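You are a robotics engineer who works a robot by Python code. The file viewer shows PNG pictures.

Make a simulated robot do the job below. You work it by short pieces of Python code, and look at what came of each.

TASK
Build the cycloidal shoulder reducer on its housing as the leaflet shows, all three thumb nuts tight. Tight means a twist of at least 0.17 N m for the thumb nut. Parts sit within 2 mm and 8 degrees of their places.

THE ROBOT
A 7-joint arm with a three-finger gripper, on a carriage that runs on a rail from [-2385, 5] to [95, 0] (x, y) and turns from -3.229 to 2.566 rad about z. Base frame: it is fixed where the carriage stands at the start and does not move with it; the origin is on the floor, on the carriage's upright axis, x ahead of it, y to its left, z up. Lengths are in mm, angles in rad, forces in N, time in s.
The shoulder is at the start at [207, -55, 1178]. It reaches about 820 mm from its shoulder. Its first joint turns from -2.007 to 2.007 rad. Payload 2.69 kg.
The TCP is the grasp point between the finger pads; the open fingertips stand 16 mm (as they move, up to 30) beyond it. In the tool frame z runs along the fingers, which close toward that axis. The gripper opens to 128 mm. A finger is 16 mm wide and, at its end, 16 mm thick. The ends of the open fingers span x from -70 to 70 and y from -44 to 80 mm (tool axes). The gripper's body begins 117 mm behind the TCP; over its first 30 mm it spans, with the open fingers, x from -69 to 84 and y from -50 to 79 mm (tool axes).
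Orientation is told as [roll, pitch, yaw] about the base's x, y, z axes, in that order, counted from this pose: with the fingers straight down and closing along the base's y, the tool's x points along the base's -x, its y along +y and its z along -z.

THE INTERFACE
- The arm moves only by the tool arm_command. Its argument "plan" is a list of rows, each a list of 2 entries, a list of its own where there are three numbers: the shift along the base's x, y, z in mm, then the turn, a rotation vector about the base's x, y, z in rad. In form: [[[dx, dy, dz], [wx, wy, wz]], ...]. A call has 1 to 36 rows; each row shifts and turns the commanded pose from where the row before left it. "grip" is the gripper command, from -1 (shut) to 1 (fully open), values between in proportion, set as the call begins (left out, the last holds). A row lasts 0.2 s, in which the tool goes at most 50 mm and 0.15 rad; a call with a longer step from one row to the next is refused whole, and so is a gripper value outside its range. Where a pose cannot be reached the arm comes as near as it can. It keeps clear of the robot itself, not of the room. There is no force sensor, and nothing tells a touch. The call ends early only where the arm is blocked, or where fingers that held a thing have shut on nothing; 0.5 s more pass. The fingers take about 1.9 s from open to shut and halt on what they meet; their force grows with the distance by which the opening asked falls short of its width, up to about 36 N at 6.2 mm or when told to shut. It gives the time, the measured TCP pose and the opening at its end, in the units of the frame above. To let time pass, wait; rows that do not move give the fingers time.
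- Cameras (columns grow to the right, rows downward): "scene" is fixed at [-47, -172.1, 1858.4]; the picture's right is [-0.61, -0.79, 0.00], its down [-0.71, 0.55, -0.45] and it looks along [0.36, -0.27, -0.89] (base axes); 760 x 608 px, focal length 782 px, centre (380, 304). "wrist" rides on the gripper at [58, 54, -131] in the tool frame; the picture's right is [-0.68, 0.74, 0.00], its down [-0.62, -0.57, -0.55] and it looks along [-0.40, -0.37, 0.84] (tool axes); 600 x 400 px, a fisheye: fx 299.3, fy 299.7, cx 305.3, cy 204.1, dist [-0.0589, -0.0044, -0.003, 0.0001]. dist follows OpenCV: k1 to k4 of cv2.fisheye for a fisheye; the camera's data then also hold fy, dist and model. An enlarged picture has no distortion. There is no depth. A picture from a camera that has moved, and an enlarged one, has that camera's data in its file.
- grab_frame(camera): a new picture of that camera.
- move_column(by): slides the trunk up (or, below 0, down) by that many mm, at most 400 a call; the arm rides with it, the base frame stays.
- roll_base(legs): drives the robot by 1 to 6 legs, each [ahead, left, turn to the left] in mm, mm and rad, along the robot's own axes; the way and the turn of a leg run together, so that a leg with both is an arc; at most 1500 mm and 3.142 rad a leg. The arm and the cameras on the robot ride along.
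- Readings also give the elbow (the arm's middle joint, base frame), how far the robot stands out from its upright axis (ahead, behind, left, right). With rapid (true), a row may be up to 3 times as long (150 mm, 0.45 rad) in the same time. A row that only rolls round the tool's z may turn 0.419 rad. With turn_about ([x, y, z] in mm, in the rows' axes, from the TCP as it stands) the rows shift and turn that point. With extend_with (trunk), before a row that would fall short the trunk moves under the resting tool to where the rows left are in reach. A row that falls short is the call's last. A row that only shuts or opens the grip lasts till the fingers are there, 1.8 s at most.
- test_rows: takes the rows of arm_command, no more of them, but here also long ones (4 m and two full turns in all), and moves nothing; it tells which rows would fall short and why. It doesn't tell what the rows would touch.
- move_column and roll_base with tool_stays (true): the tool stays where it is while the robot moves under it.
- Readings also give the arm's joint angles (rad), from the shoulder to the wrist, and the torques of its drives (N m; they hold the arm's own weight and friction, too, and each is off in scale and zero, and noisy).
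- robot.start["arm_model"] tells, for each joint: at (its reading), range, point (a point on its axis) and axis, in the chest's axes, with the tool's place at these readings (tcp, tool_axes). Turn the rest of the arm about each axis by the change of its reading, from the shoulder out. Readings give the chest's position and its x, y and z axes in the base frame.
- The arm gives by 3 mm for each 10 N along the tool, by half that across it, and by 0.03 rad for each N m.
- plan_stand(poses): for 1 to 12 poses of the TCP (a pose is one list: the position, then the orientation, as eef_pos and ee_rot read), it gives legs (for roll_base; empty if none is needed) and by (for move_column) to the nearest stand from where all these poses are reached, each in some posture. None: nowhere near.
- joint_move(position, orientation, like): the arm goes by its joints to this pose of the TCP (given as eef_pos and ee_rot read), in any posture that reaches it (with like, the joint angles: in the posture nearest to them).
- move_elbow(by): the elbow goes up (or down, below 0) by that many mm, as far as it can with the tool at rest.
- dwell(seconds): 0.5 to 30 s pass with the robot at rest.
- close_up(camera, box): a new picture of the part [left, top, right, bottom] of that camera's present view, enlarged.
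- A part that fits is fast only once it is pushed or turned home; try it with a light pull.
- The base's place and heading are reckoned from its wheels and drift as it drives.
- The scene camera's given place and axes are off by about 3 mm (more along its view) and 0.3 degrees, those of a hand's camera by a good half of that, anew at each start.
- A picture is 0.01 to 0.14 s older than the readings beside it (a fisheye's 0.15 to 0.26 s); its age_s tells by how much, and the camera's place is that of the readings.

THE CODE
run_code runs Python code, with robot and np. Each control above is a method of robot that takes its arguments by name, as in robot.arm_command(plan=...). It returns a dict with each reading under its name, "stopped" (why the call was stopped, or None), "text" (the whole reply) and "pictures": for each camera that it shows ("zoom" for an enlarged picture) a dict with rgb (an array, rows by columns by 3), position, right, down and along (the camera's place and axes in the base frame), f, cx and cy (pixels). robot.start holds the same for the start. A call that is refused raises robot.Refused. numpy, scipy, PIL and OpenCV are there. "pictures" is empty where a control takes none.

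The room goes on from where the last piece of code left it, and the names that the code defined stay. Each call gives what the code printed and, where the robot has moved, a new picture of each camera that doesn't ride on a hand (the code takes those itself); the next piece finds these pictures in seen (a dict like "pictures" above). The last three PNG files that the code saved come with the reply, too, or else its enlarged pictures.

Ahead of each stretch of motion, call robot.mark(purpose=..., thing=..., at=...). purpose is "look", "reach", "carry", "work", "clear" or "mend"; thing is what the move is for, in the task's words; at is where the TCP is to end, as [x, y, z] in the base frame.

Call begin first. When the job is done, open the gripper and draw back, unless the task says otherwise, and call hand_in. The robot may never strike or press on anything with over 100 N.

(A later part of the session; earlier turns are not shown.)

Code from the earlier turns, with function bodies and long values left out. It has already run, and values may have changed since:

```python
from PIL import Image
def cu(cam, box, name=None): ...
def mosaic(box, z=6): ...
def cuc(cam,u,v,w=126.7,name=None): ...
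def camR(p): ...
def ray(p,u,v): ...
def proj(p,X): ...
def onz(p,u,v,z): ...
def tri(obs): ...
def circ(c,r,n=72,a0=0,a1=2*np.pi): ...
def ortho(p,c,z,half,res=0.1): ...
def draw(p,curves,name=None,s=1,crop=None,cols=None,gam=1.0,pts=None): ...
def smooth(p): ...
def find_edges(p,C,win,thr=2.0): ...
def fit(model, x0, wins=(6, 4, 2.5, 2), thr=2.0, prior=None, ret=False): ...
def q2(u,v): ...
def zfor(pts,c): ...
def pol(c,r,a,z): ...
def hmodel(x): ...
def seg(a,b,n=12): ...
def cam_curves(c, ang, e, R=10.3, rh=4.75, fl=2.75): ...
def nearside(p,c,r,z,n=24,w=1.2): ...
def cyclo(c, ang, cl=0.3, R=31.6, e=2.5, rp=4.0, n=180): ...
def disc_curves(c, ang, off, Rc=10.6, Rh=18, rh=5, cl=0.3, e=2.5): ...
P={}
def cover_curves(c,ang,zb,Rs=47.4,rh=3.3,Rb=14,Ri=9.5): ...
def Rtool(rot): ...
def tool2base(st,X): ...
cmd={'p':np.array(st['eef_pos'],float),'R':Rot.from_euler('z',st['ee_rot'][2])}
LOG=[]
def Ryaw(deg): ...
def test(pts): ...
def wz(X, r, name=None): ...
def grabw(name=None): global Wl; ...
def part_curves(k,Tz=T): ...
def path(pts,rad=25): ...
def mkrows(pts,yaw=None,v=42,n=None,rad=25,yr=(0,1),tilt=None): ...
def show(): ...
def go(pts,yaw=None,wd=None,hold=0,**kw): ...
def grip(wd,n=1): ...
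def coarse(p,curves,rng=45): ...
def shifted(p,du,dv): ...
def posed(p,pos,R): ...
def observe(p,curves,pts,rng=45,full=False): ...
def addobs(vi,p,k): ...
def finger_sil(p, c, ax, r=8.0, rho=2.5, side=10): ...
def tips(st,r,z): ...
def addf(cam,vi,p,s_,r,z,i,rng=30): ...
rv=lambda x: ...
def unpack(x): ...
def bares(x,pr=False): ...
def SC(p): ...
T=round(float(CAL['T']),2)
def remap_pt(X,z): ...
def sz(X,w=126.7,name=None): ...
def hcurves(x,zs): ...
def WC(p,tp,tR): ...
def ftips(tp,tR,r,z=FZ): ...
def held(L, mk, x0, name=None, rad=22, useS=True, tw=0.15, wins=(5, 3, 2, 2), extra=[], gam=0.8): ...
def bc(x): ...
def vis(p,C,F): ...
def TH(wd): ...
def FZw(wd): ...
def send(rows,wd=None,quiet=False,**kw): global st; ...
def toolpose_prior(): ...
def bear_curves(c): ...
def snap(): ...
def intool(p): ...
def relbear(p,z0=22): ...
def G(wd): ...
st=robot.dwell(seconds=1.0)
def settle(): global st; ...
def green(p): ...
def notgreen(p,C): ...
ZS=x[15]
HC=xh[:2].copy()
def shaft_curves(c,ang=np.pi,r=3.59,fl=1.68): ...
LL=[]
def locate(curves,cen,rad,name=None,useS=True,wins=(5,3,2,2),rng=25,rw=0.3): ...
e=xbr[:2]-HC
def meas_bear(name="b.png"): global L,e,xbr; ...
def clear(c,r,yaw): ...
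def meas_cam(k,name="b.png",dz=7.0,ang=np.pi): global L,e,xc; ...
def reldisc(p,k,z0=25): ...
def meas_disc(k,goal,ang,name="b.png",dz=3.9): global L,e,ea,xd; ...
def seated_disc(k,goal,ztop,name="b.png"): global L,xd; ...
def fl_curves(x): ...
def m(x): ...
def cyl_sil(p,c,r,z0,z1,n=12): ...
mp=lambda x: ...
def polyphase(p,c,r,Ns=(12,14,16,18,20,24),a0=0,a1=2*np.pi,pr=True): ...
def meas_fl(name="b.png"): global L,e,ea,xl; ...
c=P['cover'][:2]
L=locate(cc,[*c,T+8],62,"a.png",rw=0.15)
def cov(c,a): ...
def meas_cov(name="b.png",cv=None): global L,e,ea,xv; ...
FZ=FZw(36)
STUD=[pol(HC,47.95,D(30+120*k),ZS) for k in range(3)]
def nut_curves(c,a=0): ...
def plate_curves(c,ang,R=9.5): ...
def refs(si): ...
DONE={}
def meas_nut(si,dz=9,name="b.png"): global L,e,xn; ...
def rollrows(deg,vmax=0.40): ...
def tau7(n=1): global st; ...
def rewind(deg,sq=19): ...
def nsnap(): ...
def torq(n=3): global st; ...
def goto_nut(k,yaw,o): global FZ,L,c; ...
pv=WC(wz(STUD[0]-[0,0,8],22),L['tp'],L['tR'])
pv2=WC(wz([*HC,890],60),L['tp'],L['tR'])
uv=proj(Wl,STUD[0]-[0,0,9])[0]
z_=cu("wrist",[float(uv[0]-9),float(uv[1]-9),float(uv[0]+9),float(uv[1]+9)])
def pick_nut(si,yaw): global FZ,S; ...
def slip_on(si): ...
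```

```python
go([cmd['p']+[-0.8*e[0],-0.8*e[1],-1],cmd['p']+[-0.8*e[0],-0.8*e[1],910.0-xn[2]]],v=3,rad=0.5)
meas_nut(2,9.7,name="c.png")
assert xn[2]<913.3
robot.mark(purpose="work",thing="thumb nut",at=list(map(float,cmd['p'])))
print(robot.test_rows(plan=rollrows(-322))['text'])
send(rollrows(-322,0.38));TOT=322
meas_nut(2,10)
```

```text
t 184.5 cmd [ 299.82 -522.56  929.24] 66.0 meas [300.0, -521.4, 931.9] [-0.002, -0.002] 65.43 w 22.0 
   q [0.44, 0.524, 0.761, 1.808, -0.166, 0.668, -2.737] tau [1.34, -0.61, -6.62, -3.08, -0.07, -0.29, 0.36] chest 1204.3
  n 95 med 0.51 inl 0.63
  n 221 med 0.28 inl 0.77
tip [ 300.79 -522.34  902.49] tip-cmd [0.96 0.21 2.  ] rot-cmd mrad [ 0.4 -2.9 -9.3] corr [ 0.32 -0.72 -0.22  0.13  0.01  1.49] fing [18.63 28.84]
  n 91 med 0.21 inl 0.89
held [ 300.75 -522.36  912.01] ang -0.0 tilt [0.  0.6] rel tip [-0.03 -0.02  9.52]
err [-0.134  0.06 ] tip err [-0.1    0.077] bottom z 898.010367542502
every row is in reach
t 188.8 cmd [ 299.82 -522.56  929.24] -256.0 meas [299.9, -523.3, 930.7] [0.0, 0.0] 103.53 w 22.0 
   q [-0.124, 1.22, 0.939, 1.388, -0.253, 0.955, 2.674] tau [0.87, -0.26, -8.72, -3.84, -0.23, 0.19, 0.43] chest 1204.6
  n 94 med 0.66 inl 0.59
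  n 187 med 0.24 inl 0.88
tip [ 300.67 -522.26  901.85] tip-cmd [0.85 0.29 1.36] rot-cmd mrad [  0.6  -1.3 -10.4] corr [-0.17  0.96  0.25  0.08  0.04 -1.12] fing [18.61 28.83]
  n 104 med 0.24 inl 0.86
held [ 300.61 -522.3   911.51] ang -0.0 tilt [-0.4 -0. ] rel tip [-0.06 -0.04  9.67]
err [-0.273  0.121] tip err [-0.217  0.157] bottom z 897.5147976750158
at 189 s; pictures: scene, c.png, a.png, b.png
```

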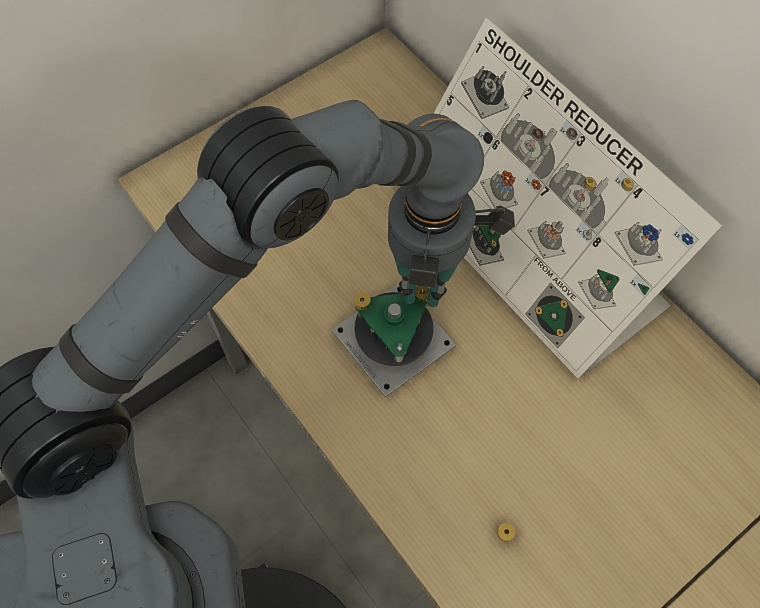

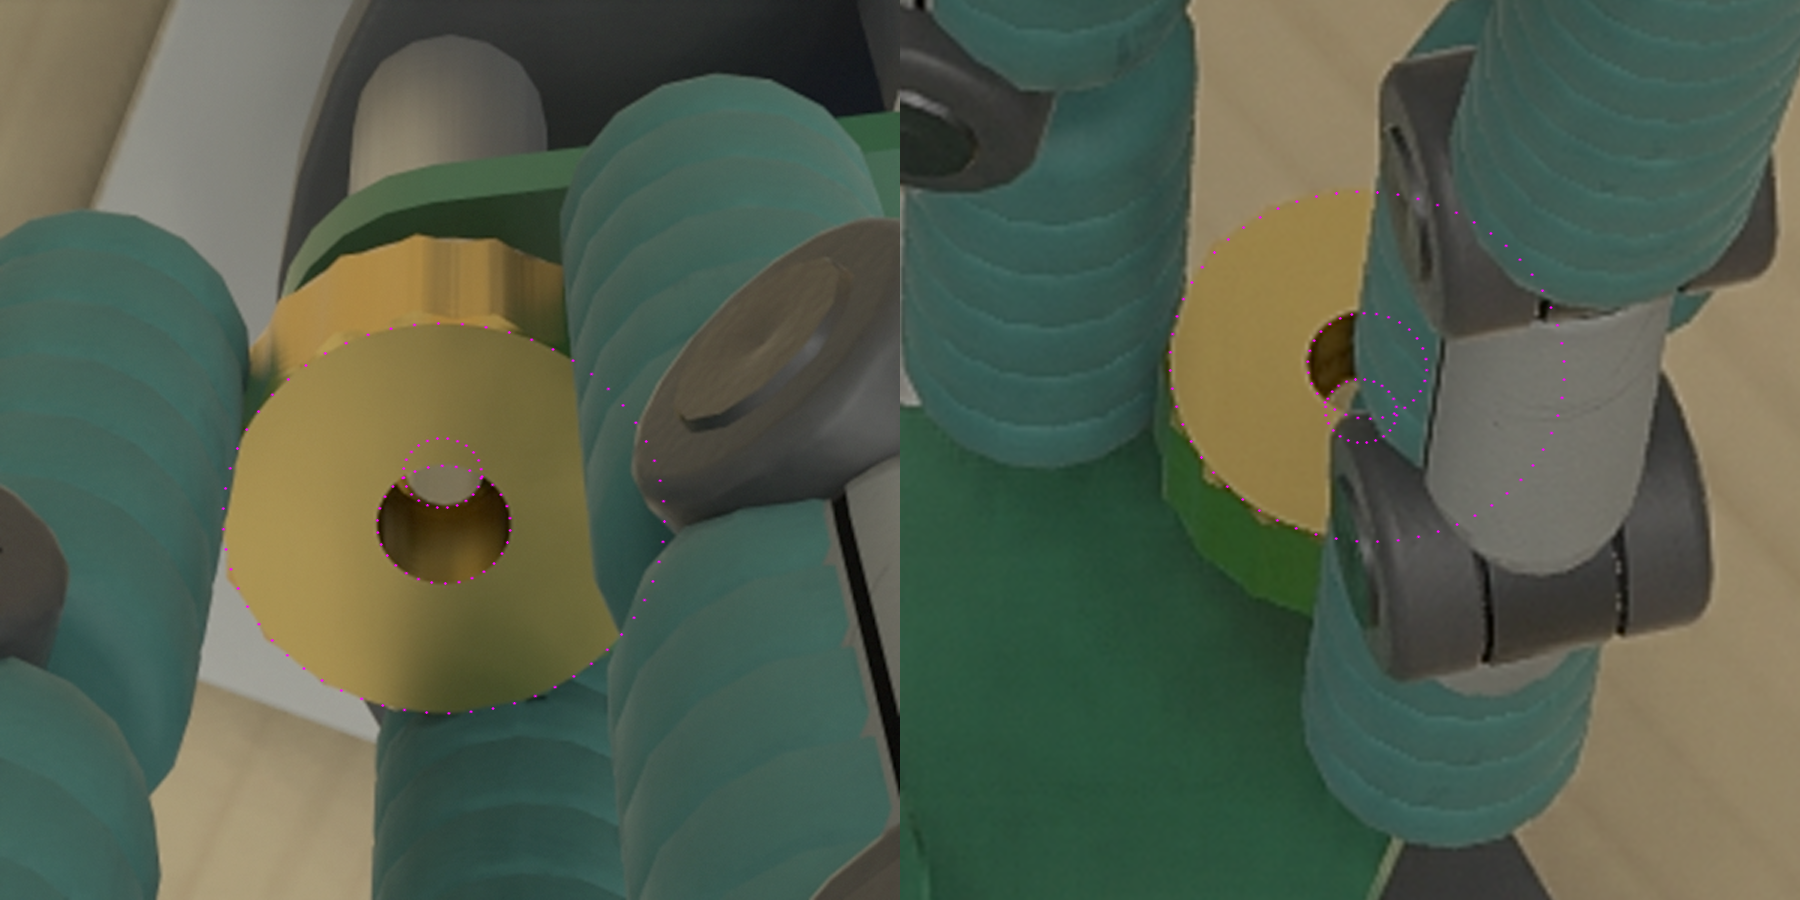

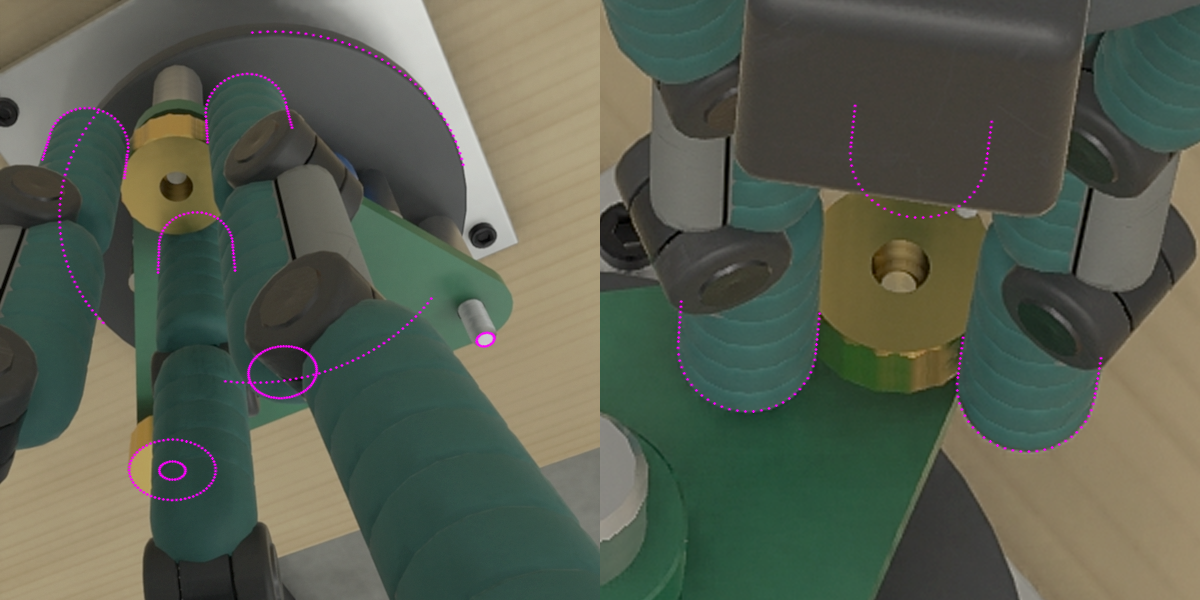

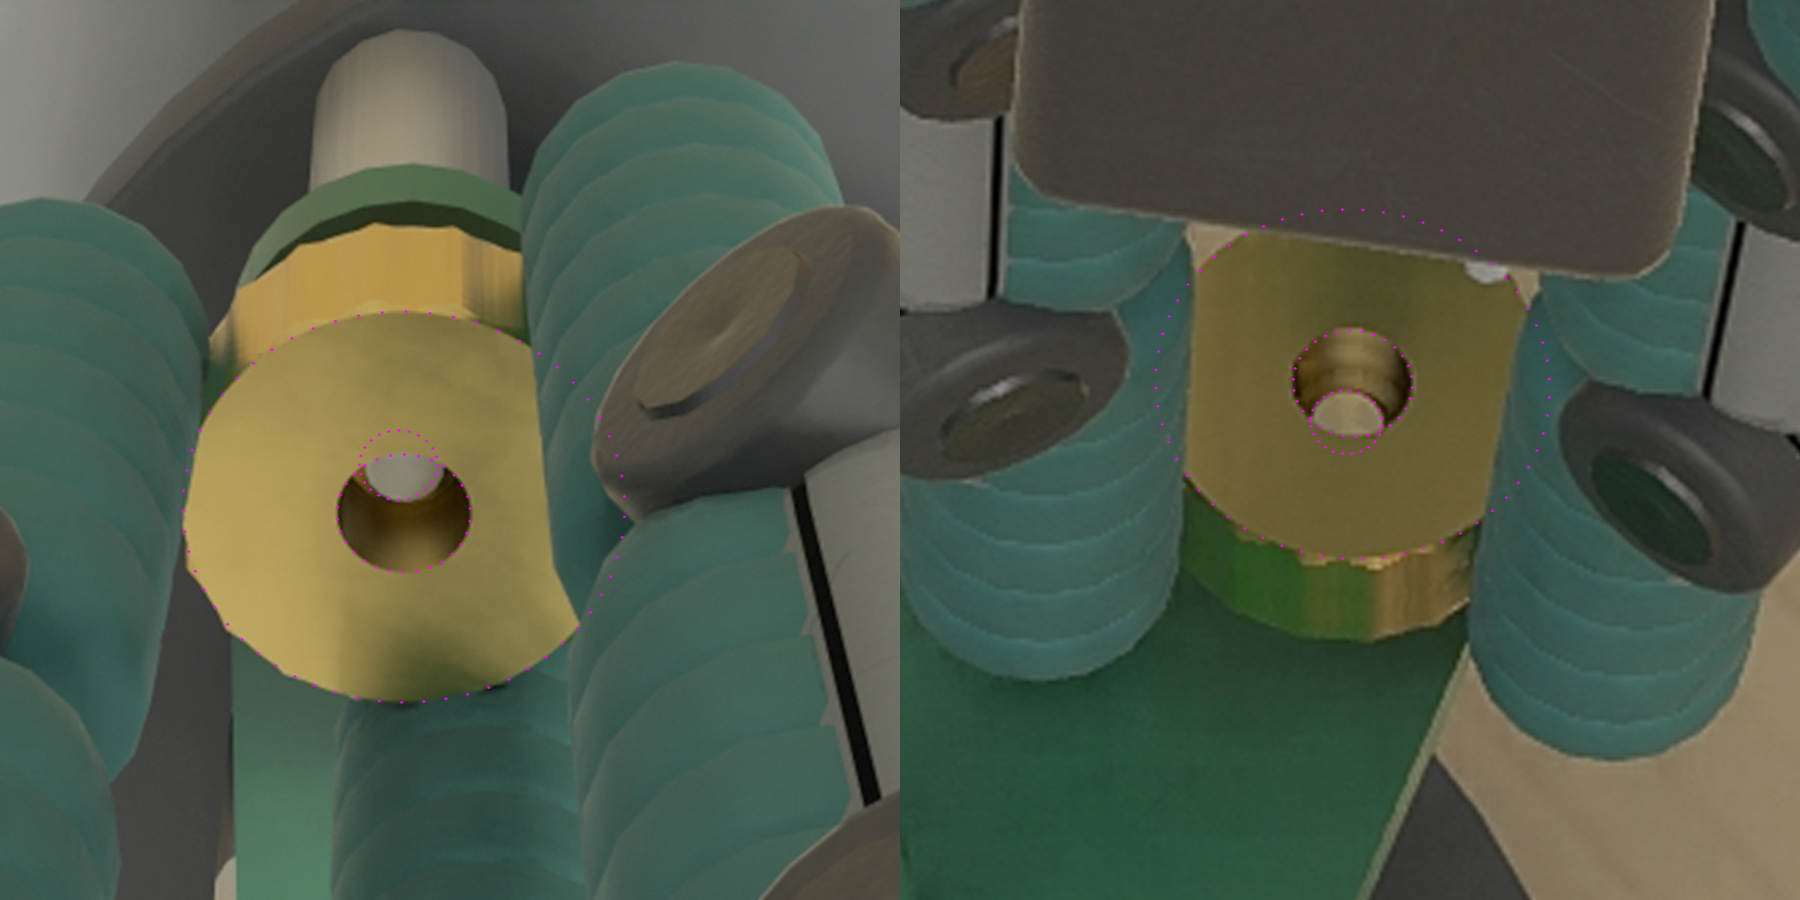

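```python
def stroke(deg,dz=-0.8): send([[[0,0,dz],[0,0,-0.12]]]+rollrows(-(deg-np.degrees(0.12)),0.38))
ims=[]
for i in range(2):
    rewind(322);ims.append(nsnap());stroke(322);TOT+=322;meas_nut(2,10.8);ims.append(nsnap())
Image.fromarray(np.hstack([i[150:550,100:500] for i in ims])).save("c.png")
```

```text
t 190.0 cmd [ 299.82 -522.56  929.24] -256.0 meas [301.8, -522.2, 929.1] [-0.001, -0.002] 103.59 w 29.0 
   q [-0.122, 1.216, 0.942, 1.386, -0.253, 0.955, 2.672] tau [1.71, -0.98, -9.78, -5.37, -0.18, 0.0, 0.35] chest 1204.6
t 193.6 cmd [ 299.82 -522.56  929.24] 66.0 meas [299.7, -522.6, 930.2] [-0.003, -0.001] 66.12 w 29.0 
   q [0.463, 0.489, 0.759, 1.827, -0.162, 0.646, -2.728] tau [1.41, -0.79, -8.37, -3.61, 0.07, -0.14, 0.3] chest 1204.2
t 194.3 cmd [ 299.82 -522.56  929.24] 66.0 meas [300.1, -522.5, 929.7] [-0.002, 0.002] 65.66 w 22.5 
   q [0.461, 0.49, 0.759, 1.826, -0.164, 0.642, -2.719] tau [-0.7, -0.6, -8.18, -2.51, 0.24, 0.41, 0.43] chest 1204.2
t 198.3 cmd [ 299.82 -522.56  928.44] -256.0 meas [298.9, -523.2, 928.4] [-0.001, -0.005] 103.99 w 21.9 
   q [-0.113, 1.208, 0.941, 1.393, -0.253, 0.948, 2.672] tau [0.64, -0.66, -9.4, -4.86, -0.16, 0.08, 0.44] chest 1202.2
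  n 92 med 0.54 inl 0.6
  n 180 med 0.21 inl 0.9
tip [ 300.74 -522.32  899.31] tip-cmd [ 0.92  0.23 -0.38] rot-cmd mrad [ 5.4  1.8 -3.1] corr [ 0.11  0.02 -0.29  0.09  0.02 -0.1 ] fing [18.57 28.9 ]
  n 103 med 0.23 inl 0.86
held [ 300.69 -522.37  910.42] ang -0.0 tilt [0.1 0. ] rel tip [-0.05 -0.04 11.11]
err [-0.192  0.052] tip err [-0.142  0.096] bottom z 896.4219008520841
t 199.3 cmd [ 299.82 -522.56  928.44] -256.0 meas [298.9, -523.2, 928.3] [0.002, -0.006] 103.82 w 29.0 
   q [-0.113, 1.208, 0.941, 1.393, -0.255, 0.948, 2.674] tau [1.31, -0.82, -9.7, -5.14, -0.1, -0.05, 0.29] chest 1202.2
t 202.9 cmd [ 299.82 -522.56  928.44] 66.0 meas [298.4, -523.0, 928.9] [0.005, -0.007] 66.18 w 29.0 
   q [0.471, 0.48, 0.763, 1.815, -0.169, 0.663, -2.73] tau [1.26, -0.56, -8.02, -4.05, 0.07, 0.03, 0.35] chest 1202.6
t 203.9 cmd [ 299.82 -522.56  928.44] 66.0 meas [298.9, -523.3, 928.7] [0.004, -0.007] 65.55 w 22.8 
   q [0.469, 0.48, 0.764, 1.813, -0.168, 0.665, -2.723] tau [1.53, -0.48, -8.44, -3.64, -0.15, -0.1, 0.36] chest 1202.6
t 207.9 cmd [ 299.82 -522.56  927.64] -256.0 meas [299.9, -522.6, 927.1] [0.002, -0.003] 103.71 w 22.3 
   q [-0.115, 1.21, 0.942, 1.395, -0.253, 0.944, 2.677] tau [0.75, 0.23, -9.46, -5.04, -0.24, 0.07, 0.38] chest 1202.2
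  n 102 med 0.57 inl 0.59
  n 197 med 0.23 inl 0.9
tip [ 300.76 -522.25  898.83] tip-cmd [ 0.94  0.3  -0.06] rot-cmd mrad [ 2.6  1.8 -4.3] corr [ 0.44  0.18  0.43  0.07 -0.06  0.02] fing [18.81 28.81]
  n 110 med 0.23 inl 0.85
held [ 300.66 -522.34  909.56] ang 0.0 tilt [ 0.2 -0.1] rel tip [-0.11 -0.09 10.73]
err [-0.229  0.081] tip err [-0.121  0.168] bottom z 895.5588601032188
at 208 s; pictures: scene, a.png, b.png, c.png
```

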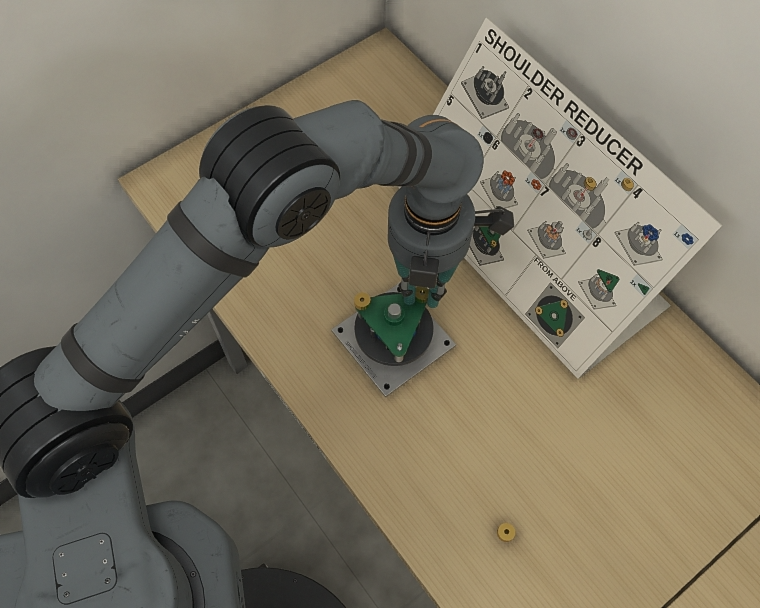

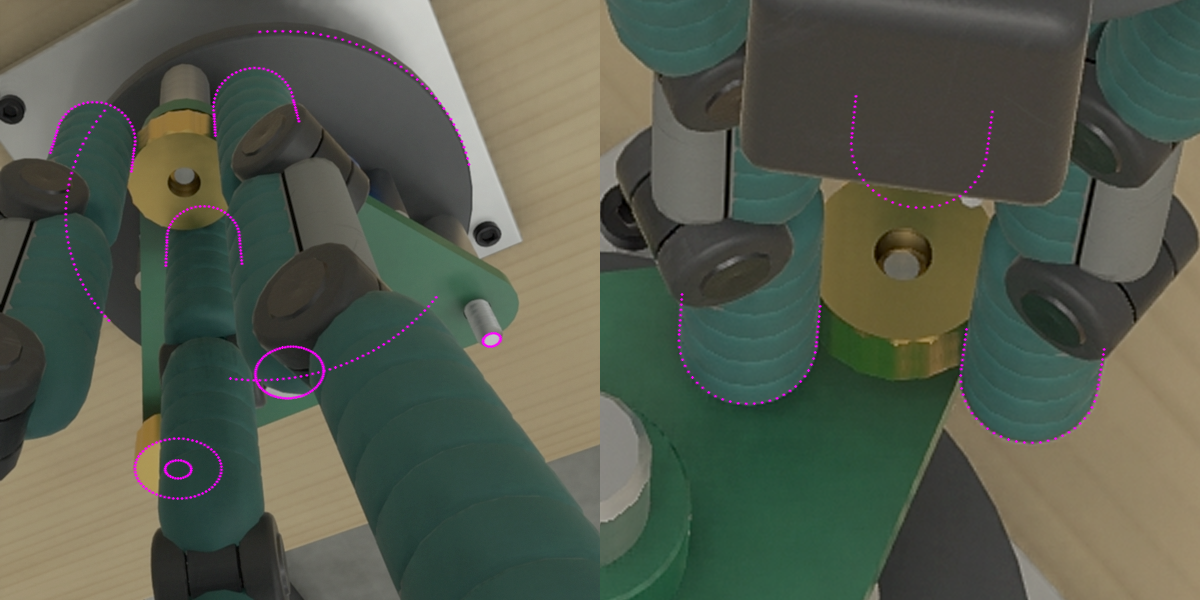

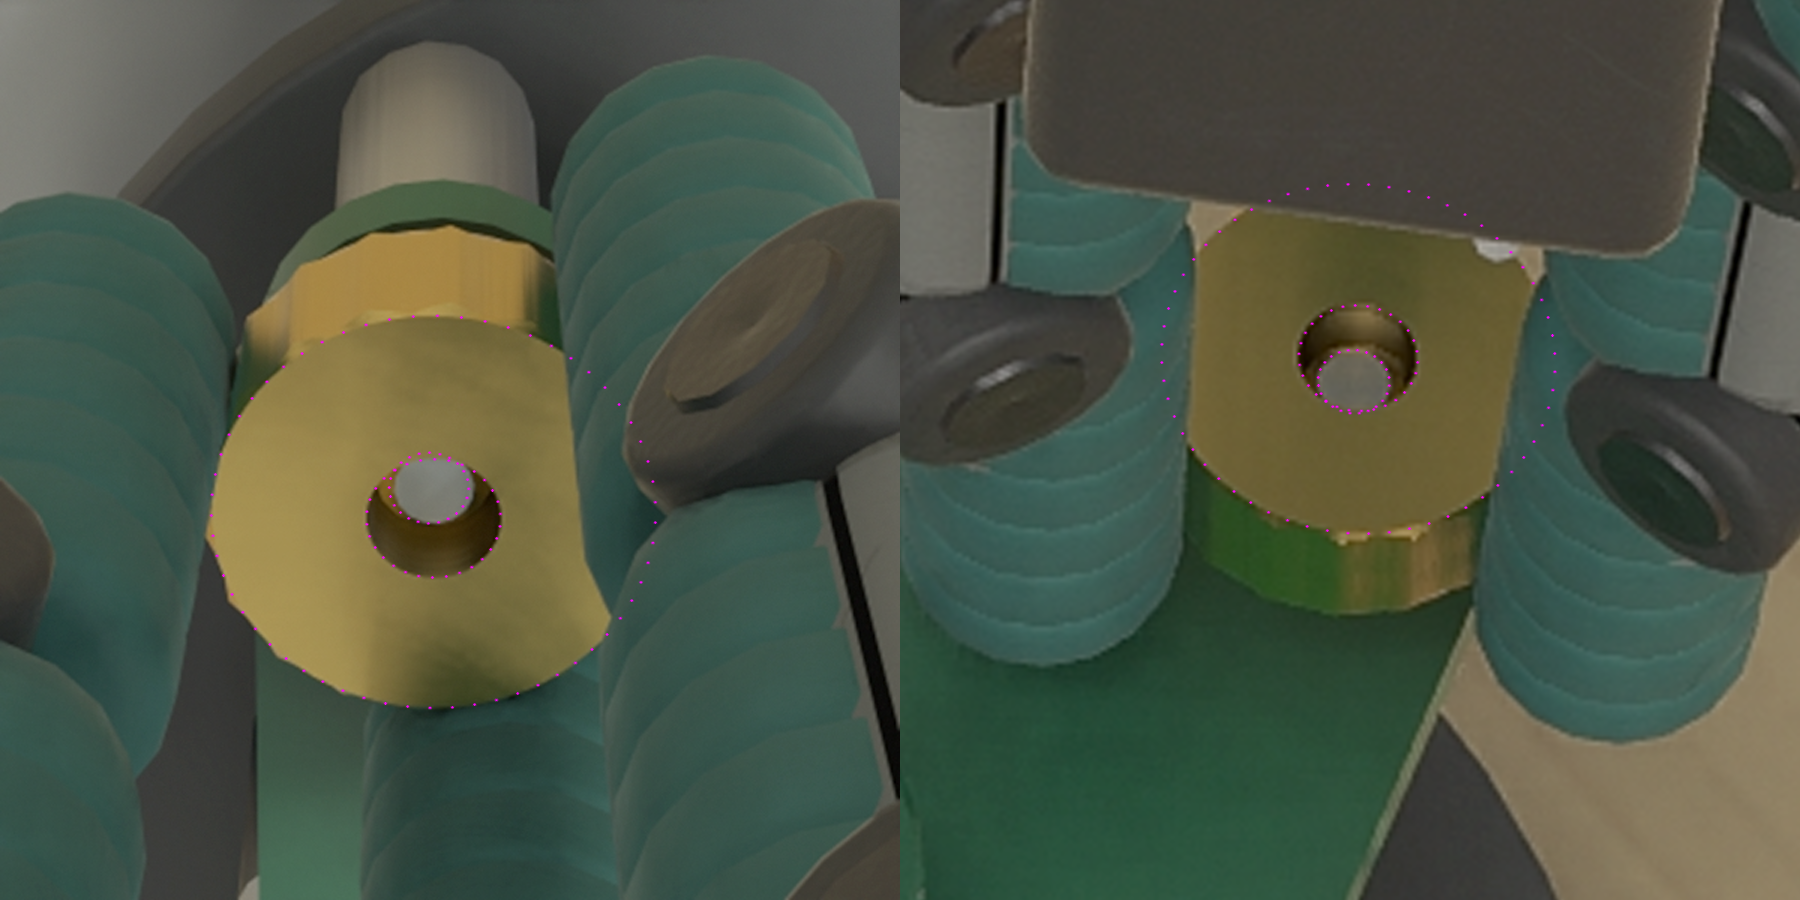

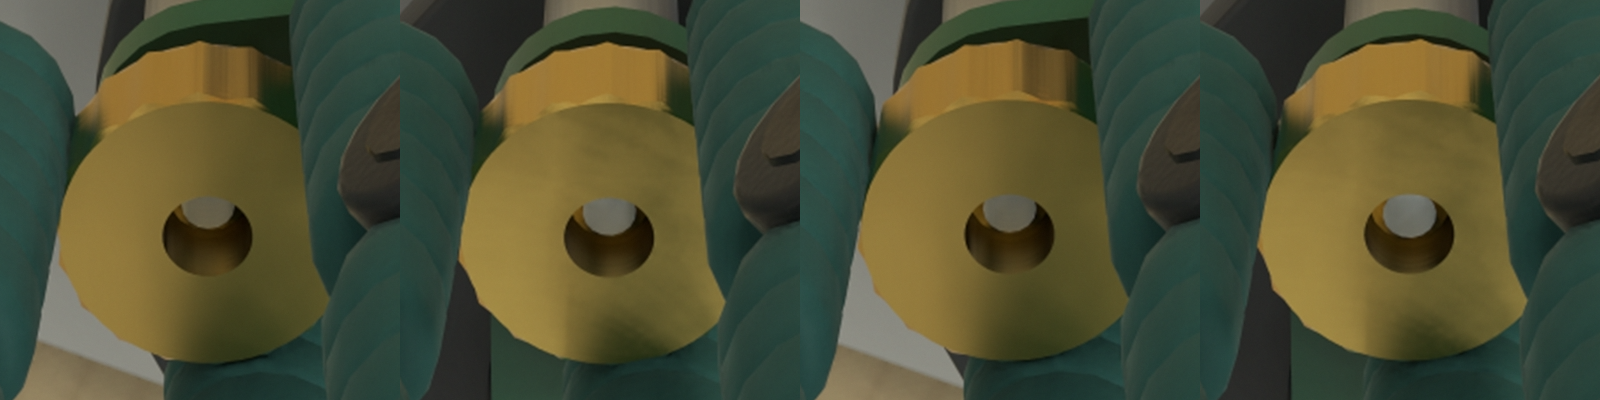

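```python
def finish(first,room):
    global TOT
    send(rollrows(-first,0.38));TOT+=first;used=first;hits=0
    while used+20<=room:
        t=st['joint torques'][6]-0.33
        if t>0.3: break
        send([[[0,0,0],[0,0,x]] for x in (-0.14,-0.13,-0.08)],quiet=True);used+=20;TOT+=20
        print(TOT,'torque',round(st['joint torques'][6]-0.33,2),'w',st['grip_width'],'lag',round((np.degrees(st['ee_rot'][2])-cmd['yaw']+180)%360-180,2))
rewind(300,17.3)
finish(150,290)
torq(1);a0=nsnap()
send([[[0,0,0],[0,0,-0.06]]]*3);torq(2);a1=nsnap()
meas_nut(2,10.8)
Image.fromarray(np.hstack([a0,a1])).save("c.png")
```

```text
t 208.9 cmd [ 299.82 -522.56  927.64] -256.0 meas [300.5, -521.1, 927.4] [0.002, -0.005] 103.76 w 28.9 
   q [-0.119, 1.211, 0.941, 1.398, -0.253, 0.942, 2.677] tau [1.1, -0.38, -9.89, -4.97, -0.01, -0.05, 0.29] chest 1202.2
t 212.4 cmd [ 299.82 -522.56  927.64] 44.0 meas [299.7, -521.1, 928.4] [-0.002, -0.003] 43.72 w 28.6 
   q [0.429, 0.536, 0.766, 1.81, -0.161, 0.656, -2.358] tau [1.24, -0.46, -7.99, -4.1, -0.12, -0.13, 0.36] chest 1202.5
t 213.5 cmd [ 299.82 -522.56  927.64] 44.0 meas [299.0, -521.4, 929.3] [-0.003, 0.0] 43.89 w 22.0 
   q [0.428, 0.538, 0.766, 1.812, -0.164, 0.651, -2.356] tau [-0.03, -1.55, -7.76, -3.05, 0.26, 0.72, 0.44] chest 1202.5
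t 215.7 cmd [ 299.82 -522.56  927.64] -106.0 meas [299.1, -521.5, 929.0] [-0.003, -0.001] -105.42 w 22.7 
   q [0.117, 0.934, 0.846, 1.62, -0.209, 0.785, 0.136] tau [-0.14, -0.51, -8.56, -2.81, 0.88, 0.71, 0.73] chest 1202.4
   wrist torque [0.4  0.31] mean 0.355 yaw lag 0.23
t 217.1 cmd [ 299.82 -522.56  927.64] -116.31 meas [299.2, -521.3, 928.9] [-0.001, -0.007] -116.31 w 22.7 
   q [0.094, 0.96, 0.85, 1.609, -0.213, 0.785, 0.323] tau [0.52, -0.04, -8.09, -1.84, 0.17, 0.79, 0.45] chest 1202.4
   wrist torque [0.12 0.02 0.14] mean 0.093 yaw lag -0.11
  n 98 med 0.74 inl 0.45
  n 366 med 0.32 inl 0.76
tip [ 300.92 -522.42  898.3 ] tip-cmd [ 1.1   0.14 -0.59] rot-cmd mrad [-1.9  3.8 -3.1] corr [ 1.04 -1.41 -1.39  4.62 -1.51  0.09] fing [18.82 28.82]
  n 112 med 0.22 inl 0.88
held [ 300.91 -522.45  908.85] ang -0.0 tilt [ 0.1 -0.1] rel tip [-0.01 -0.03 10.55]
err [ 0.025 -0.029] tip err [0.036 0.001] bottom z 894.8461139926408
at 219 s; pictures: scene, a.png, b.png, c.png
```

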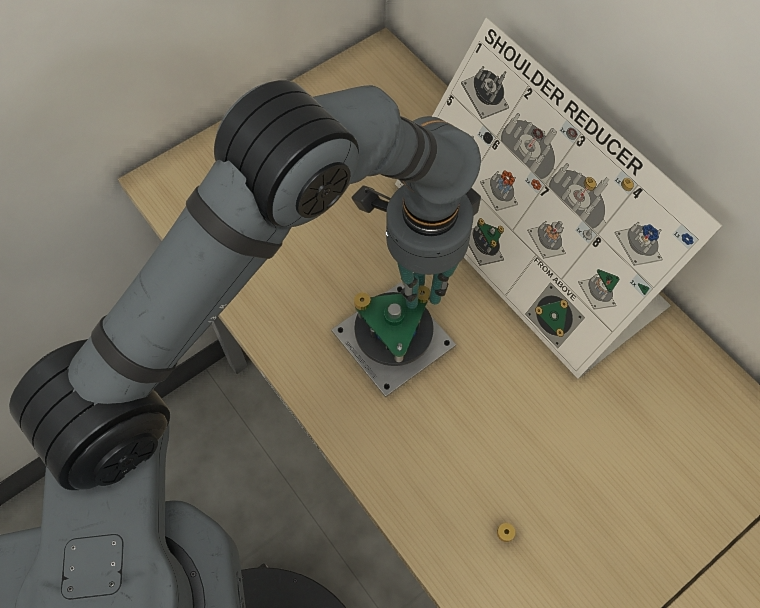

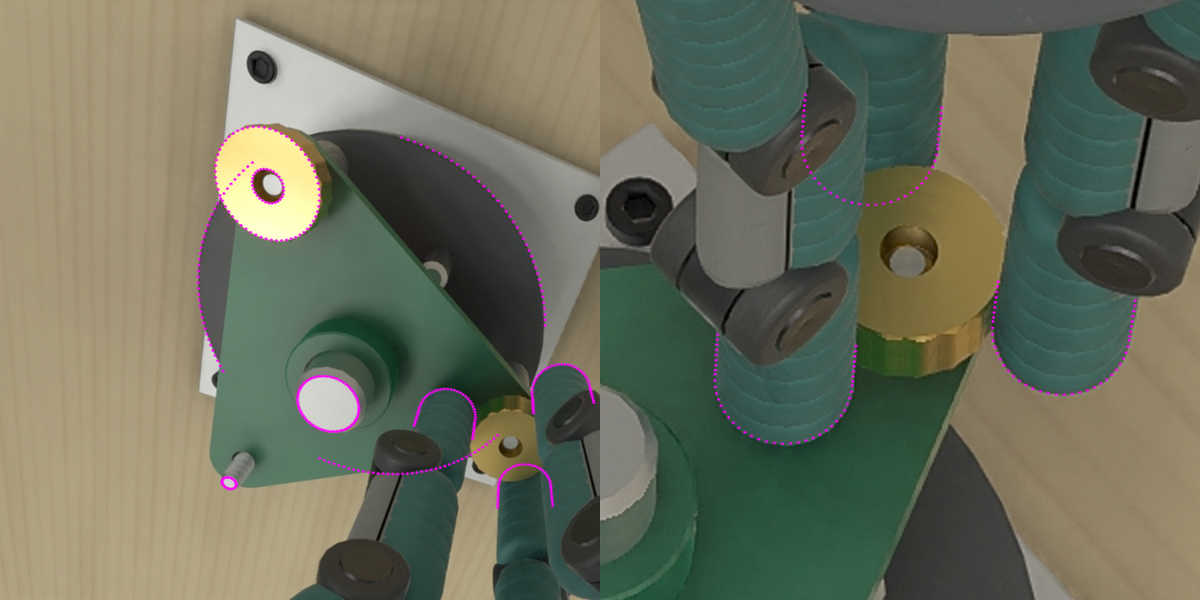

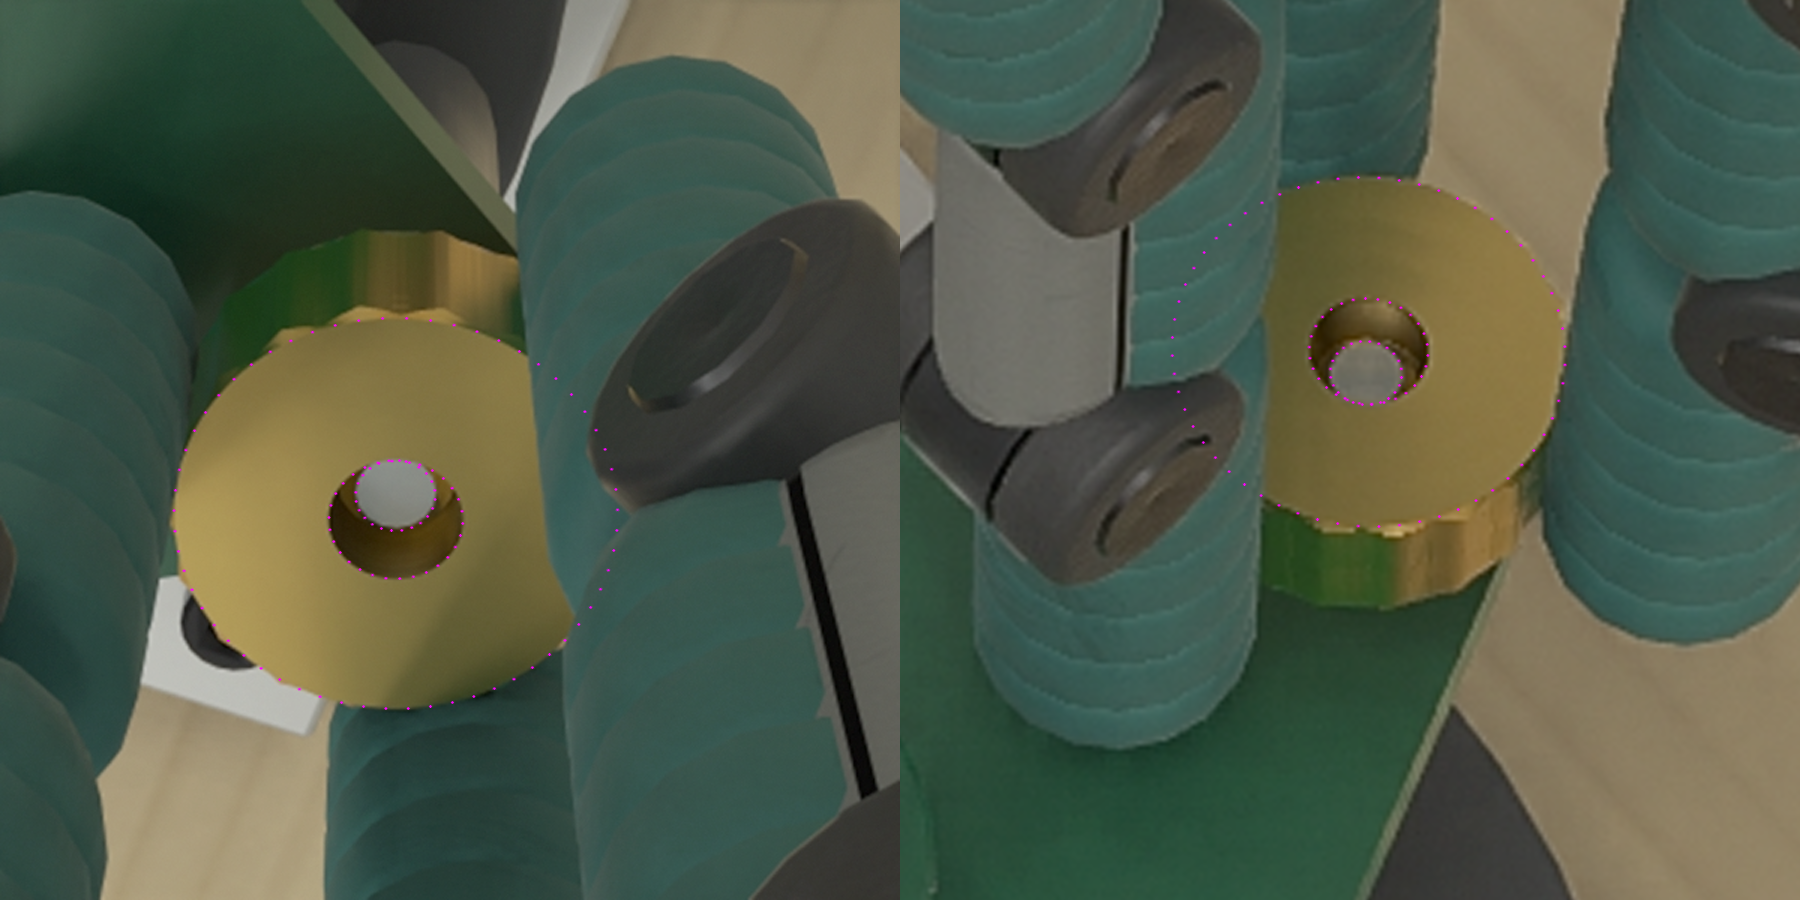

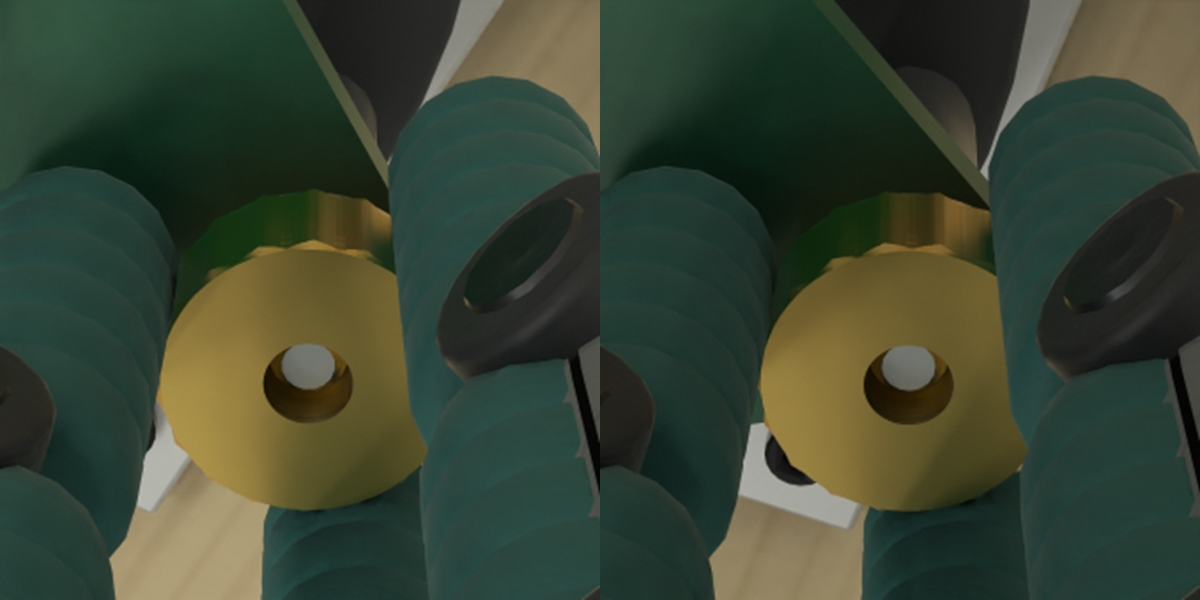

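```python
print(P['n2'], P.keys())
print(st['joint angles'])
test([([*cmd['p'][:2],964],cmd['yaw']),([150,-470,964],-80),([-8,-419.3,915],-40),([-8,-419.3,853],-40)])
from PIL import Image
r=robot.grab_frame(camera="scene");Image.fromarray(r['pictures']['scene']['rgb']).save('s.png')
```

```text
[  -5.9   -418.756    3.327   11.021] dict_keys(['brass', 'black', 'bear', 'blue', 'orange', 'cover', 'fl', 'n1', 'n2', 'n3'])
[0.093, 0.963, 0.85, 1.611, -0.213, 0.784, 0.326]
every row is in reach
at 219 s; pictures: scene, s.png
```

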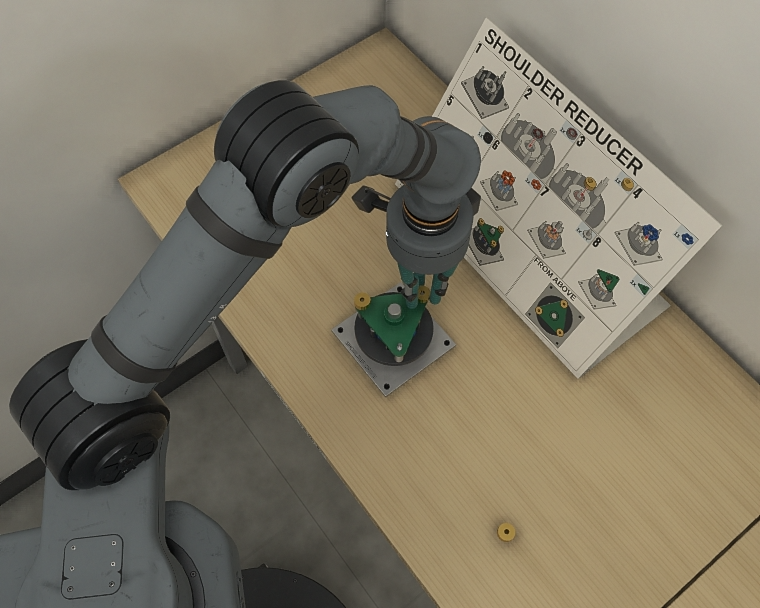

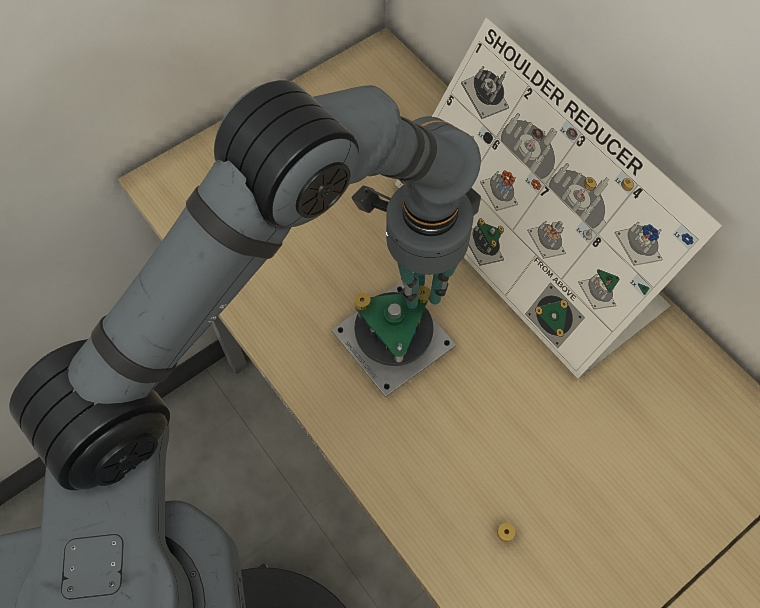

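```python
for i,l in enumerate(LL):
    if np.linalg.norm(l['cmd'][:2]-HC)>70:
        print(i,l['cmd'].round(1),round(l['yaw'],1),l['off'].round(2),(l['tilt']*1000).round(1),np.round(l['q'],2))
```

```text
5 [ 388.  -387.5  849.6] -184.3 [ 0.22  1.97 -0.32] [ 2.   2.2 -2.9] [-0.06  0.85  0.88  2.09 -0.06  0.2   1.94]
10 [ 548.5 -559.5  860. ] -142.2 [ 0.07  1.59 -0.16] [4.4 9.6 5.6] [ 0.38  0.12  1.41  0.61 -0.37  1.33  1.16]
17 [ 280.8 -376.4  851.2] -118.4 [0.78 0.95 0.62] [ 1.9  5.3 -0.4] [ 0.02  1.1   0.84  2.28 -0.19  0.03  0.67]
21 [ 173.5 -540.   859. ] -108.9 [ 1.15 -2.28 -1.84] [-3.5  9.6 -1.7] [ 0.57  0.67  0.96  1.76 -0.13  0.49  0.08]
22 [ 173.5 -540.   859. ] -108.9 [ 1.26 -2.23 -1.54] [-3.4  0.7 -1.8] [ 0.57  0.67  0.96  1.76 -0.13  0.49  0.08]
28 [  77.4 -441.   879. ] -123.0 [ 3.27  1.19 -2.62] [-2.6  2.3  0.8] [ 0.6   0.98  0.78  2.16 -0.06  0.23  0.05]
29 [  75.5 -442.3  877.5] -123.0 [ 3.08  0.38 -2.78] [-2.6  2.6  2.3] [ 0.61  0.98  0.79  2.15 -0.06  0.23  0.05]
35 [  12.3 -600.4  868. ] -108.2 [ 0.88 -1.54 -2.44] [-0.3  3.4 -5.2] [ 0.93  0.55  1.09  1.34 -0.22  0.82 -0.25]
40 [  91.  -378.5  866. ] -40.0 [2.36 0.79 0.01] [-4.2 -3.3 -0.3] [ 0.45  1.25  0.77  2.33  0.1   0.05 -1.57]
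49 [  99.9 -592.6  868. ] 5.0 [ 1.46  0.73 -1.71] [-0.6 -4.5 -5. ] [ 0.72  0.64  1.05  1.46 -0.18  0.74 -2.09]
at 219 s; pictures: none, as the robot has not moved
```

```python
DONE[2]=xn[:3].copy()
robot.mark(purpose="clear",thing="thumb nut",at=[float(v) for v in cmd['p']])
grip(30,1)
goto_nut('n2',-40,[2.2,0.0])
```

```text
t 219.2 cmd [ 299.82 -522.56  927.64] -116.31 meas [300.8, -521.4, 927.5] [0.0, -0.001] -116.65 w 29.5 
   q [0.099, 0.958, 0.853, 1.607, -0.204, 0.792, 0.314] tau [1.7, -1.05, -9.05, -4.92, -0.12, 0.05, 0.3] chest 1202.4
t 222.3 cmd [  -8.1  -418.76  868.  ] -40.0 meas [-8.8, -421.1, 868.1] [-0.001, -0.003] -40.28 w 29.5 
   q [0.539, 1.316, 0.888, 1.929, -0.082, 0.375, -1.714] tau [0.93, -0.47, -8.17, -2.73, 0.08, 0.04, 0.28] chest 1204.4
  n 129 med 0.45 inl 0.67
  n 139 med 0.2 inl 0.83
tip [  -7.46 -420.14  838.11] tip-cmd [ 0.63 -1.38 -0.54] rot-cmd mrad [-2.9 -2.5 -4.9] corr [ 1.22  0.08 -0.77 -0.   -0.    0.01] fing [22.78 29.3 ]
[-1.565 -1.383]
at 223 s; pictures: scene, a.png
```

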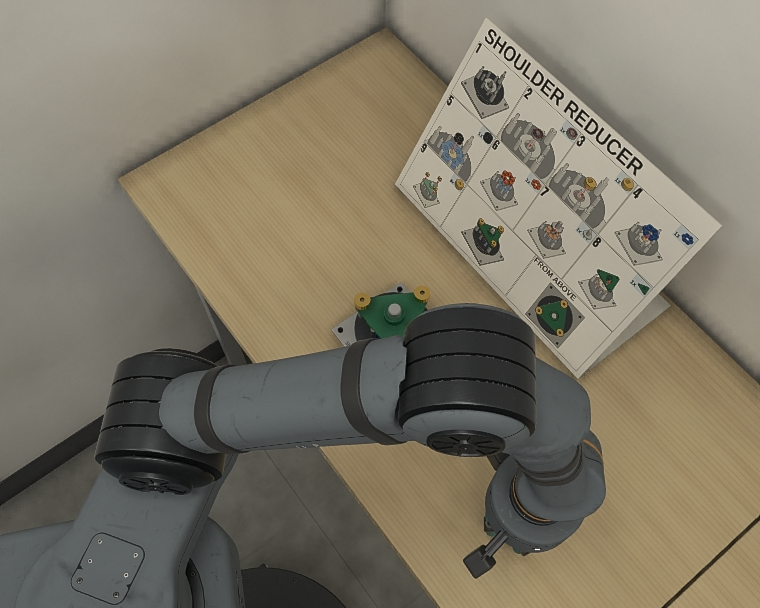

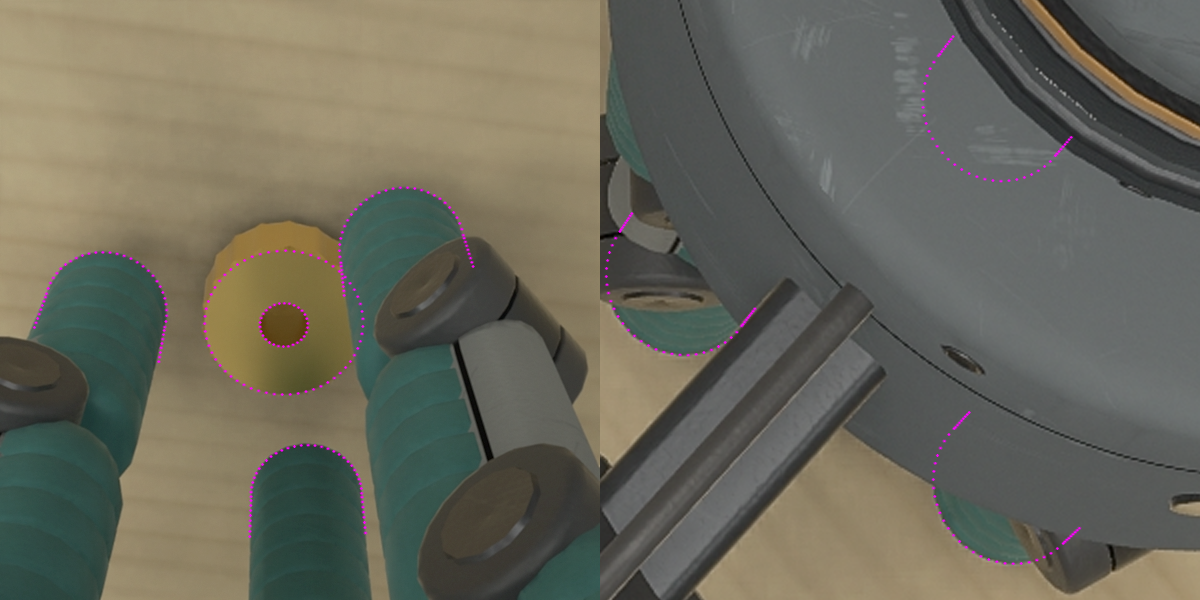

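```python
print(robot.start['arm_model']['joints'][6] if isinstance(robot.start['arm_model'],dict) and 'joints' in robot.start['arm_model'] else robot.start['arm_model'])
for p,y,s in LOG[-60:]:
    if abs(s['joint angles'][6])>2.5: print(p.round(1),round(y,1),s['joint angles'], round(-np.degrees(s['joint angles'][6])-y,1))
test([([-6.5,-417.4,853.6],-40),([-6.5,-417.4,895],-38),([113,-433,962],10),([258,-451,962],58),([258,-451,941],60)])
```

```text
{'at': [0.36041, 0.04294, 0.41853, 1.51896, -0.40823, 1.42576, -0.8114], 'range': [[-1.95477, 1.95477], [-2.35619, 2.35619], [-0.31416, 2.70526], [0.03491, 2.56563], [-2.86234, 2.86234], [-2.86234, 2.86234], [-3.00197, 3.00197]], 'point': [[60.0, 0.0, -100.0], [206.9, -55.4, -20.0], [206.9, -55.4, 0.0], [343.8, -113.8, 248.1], [419.4, -146.0, 254.2], [555.5, -204.1, 197.4], [555.5, -204.1, 127.4]], 'axis': [[0.0, 0.0, -1.0], [0.0, 0.0, -1.0], [0.3924, 0.9198, 0.0], [0.3924, 0.9198, 0.0], [0.8587, -0.3663, -0.3585], [0.6281, 0.5962, -0.5002], [0.0, 0.0, -1.0]], 'slides': [False, False, False, False, False, False, False], 'tcp': [555.5, -204.1, -82.6], 'tool_axes': [[-1.0, 0.0001, 0.0], [0.0001, 1.0, 0.0], [0.0, 0.0, -1.0]]}
[ 341.1 -450.9  943.2] 75.0 [0.258, 0.611, 0.621, 2.056, -0.136, 0.539, -2.766] 83.5
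[ 341.  -451.5  934.7] 75.0 [0.26, 0.611, 0.649, 2.051, -0.131, 0.515, -2.759] 83.1
[ 340.9 -451.2  931.5] 75.0 [0.26, 0.611, 0.66, 2.047, -0.131, 0.511, -2.758] 83.0
[ 340.9 -451.1  927.5] 75.0 [0.258, 0.614, 0.661, 2.058, -0.12, 0.49, -2.759] 83.1
[ 340.9 -451.1  927.5] -243.0 [-0.311, 1.314, 0.826, 1.66, -0.208, 0.764, 2.59] 94.6
[ 340.9 -451.1  927.5] -243.0 [-0.312, 1.316, 0.829, 1.662, -0.206, 0.757, 2.594] 94.4
[ 340.9 -451.1  926.3] -243.0 [-0.293, 1.299, 0.826, 1.677, -0.195, 0.745, 2.594] 94.4
[ 340.9 -451.1  926.3] -243.0 [-0.295, 1.302, 0.827, 1.681, -0.194, 0.74, 2.595] 94.3
[ 340.9 -451.1  926.3] 77.0 [0.258, 0.614, 0.674, 2.056, -0.119, 0.48, -2.798] 83.3
[ 340.9 -451.1  926.3] 77.0 [0.258, 0.614, 0.675, 2.056, -0.117, 0.478, -2.8] 83.5
[ 340.9 -451.1  926.3] 77.0 [0.274, 0.592, 0.674, 2.059, -0.113, 0.475, -2.796] 83.2
[ 340.9 -451.1  926.3] 77.0 [0.274, 0.595, 0.674, 2.061, -0.113, 0.475, -2.789] 82.8
[ 340.9 -451.1  926.3] -243.0 [-0.295, 1.3, 0.826, 1.676, -0.194, 0.745, 2.59] 94.6
[ 340.9 -451.1  926.3] -243.0 [-0.293, 1.3, 0.824, 1.676, -0.195, 0.749, 2.59] 94.6
[ 299.6 -523.   941.5] 66.0 [0.442, 0.52, 0.733, 1.803, -0.176, 0.707, -2.747] 91.4
[ 299.6 -522.   935.9] 66.0 [0.44, 0.524, 0.745, 1.812, -0.168, 0.681, -2.742] 91.1
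[ 299.8 -522.6  929.2] 66.0 [0.44, 0.524, 0.761, 1.808, -0.166, 0.668, -2.737] 90.8
[ 299.8 -522.6  929.2] -256.0 [-0.124, 1.22, 0.939, 1.388, -0.253, 0.955, 2.674] 102.8
[ 299.8 -522.6  929.2] -256.0 [-0.122, 1.216, 0.942, 1.386, -0.253, 0.955, 2.672] 102.9
[ 299.8 -522.6  929.2] 66.0 [0.463, 0.489, 0.759, 1.827, -0.162, 0.646, -2.728] 90.3
[ 299.8 -522.6  929.2] 66.0 [0.461, 0.49, 0.759, 1.826, -0.164, 0.642, -2.719] 89.8
[ 299.8 -522.6  928.4] -256.0 [-0.113, 1.208, 0.941, 1.393, -0.253, 0.948, 2.672] 102.9
[ 299.8 -522.6  928.4] -256.0 [-0.113, 1.208, 0.941, 1.393, -0.255, 0.948, 2.674] 102.8
[ 299.8 -522.6  928.4] 66.0 [0.471, 0.48, 0.763, 1.815, -0.169, 0.663, -2.73] 90.4
[ 299.8 -522.6  928.4] 66.0 [0.469, 0.48, 0.764, 1.813, -0.168, 0.665, -2.723] 90.0
[ 299.8 -522.6  927.6] -256.0 [-0.115, 1.21, 0.942, 1.395, -0.253, 0.944, 2.677] 102.6
[ 299.8 -522.6  927.6] -256.0 [-0.119, 1.211, 0.941, 1.398, -0.253, 0.942, 2.677] 102.6
every row is in reach
at 223 s; pictures: scene
```

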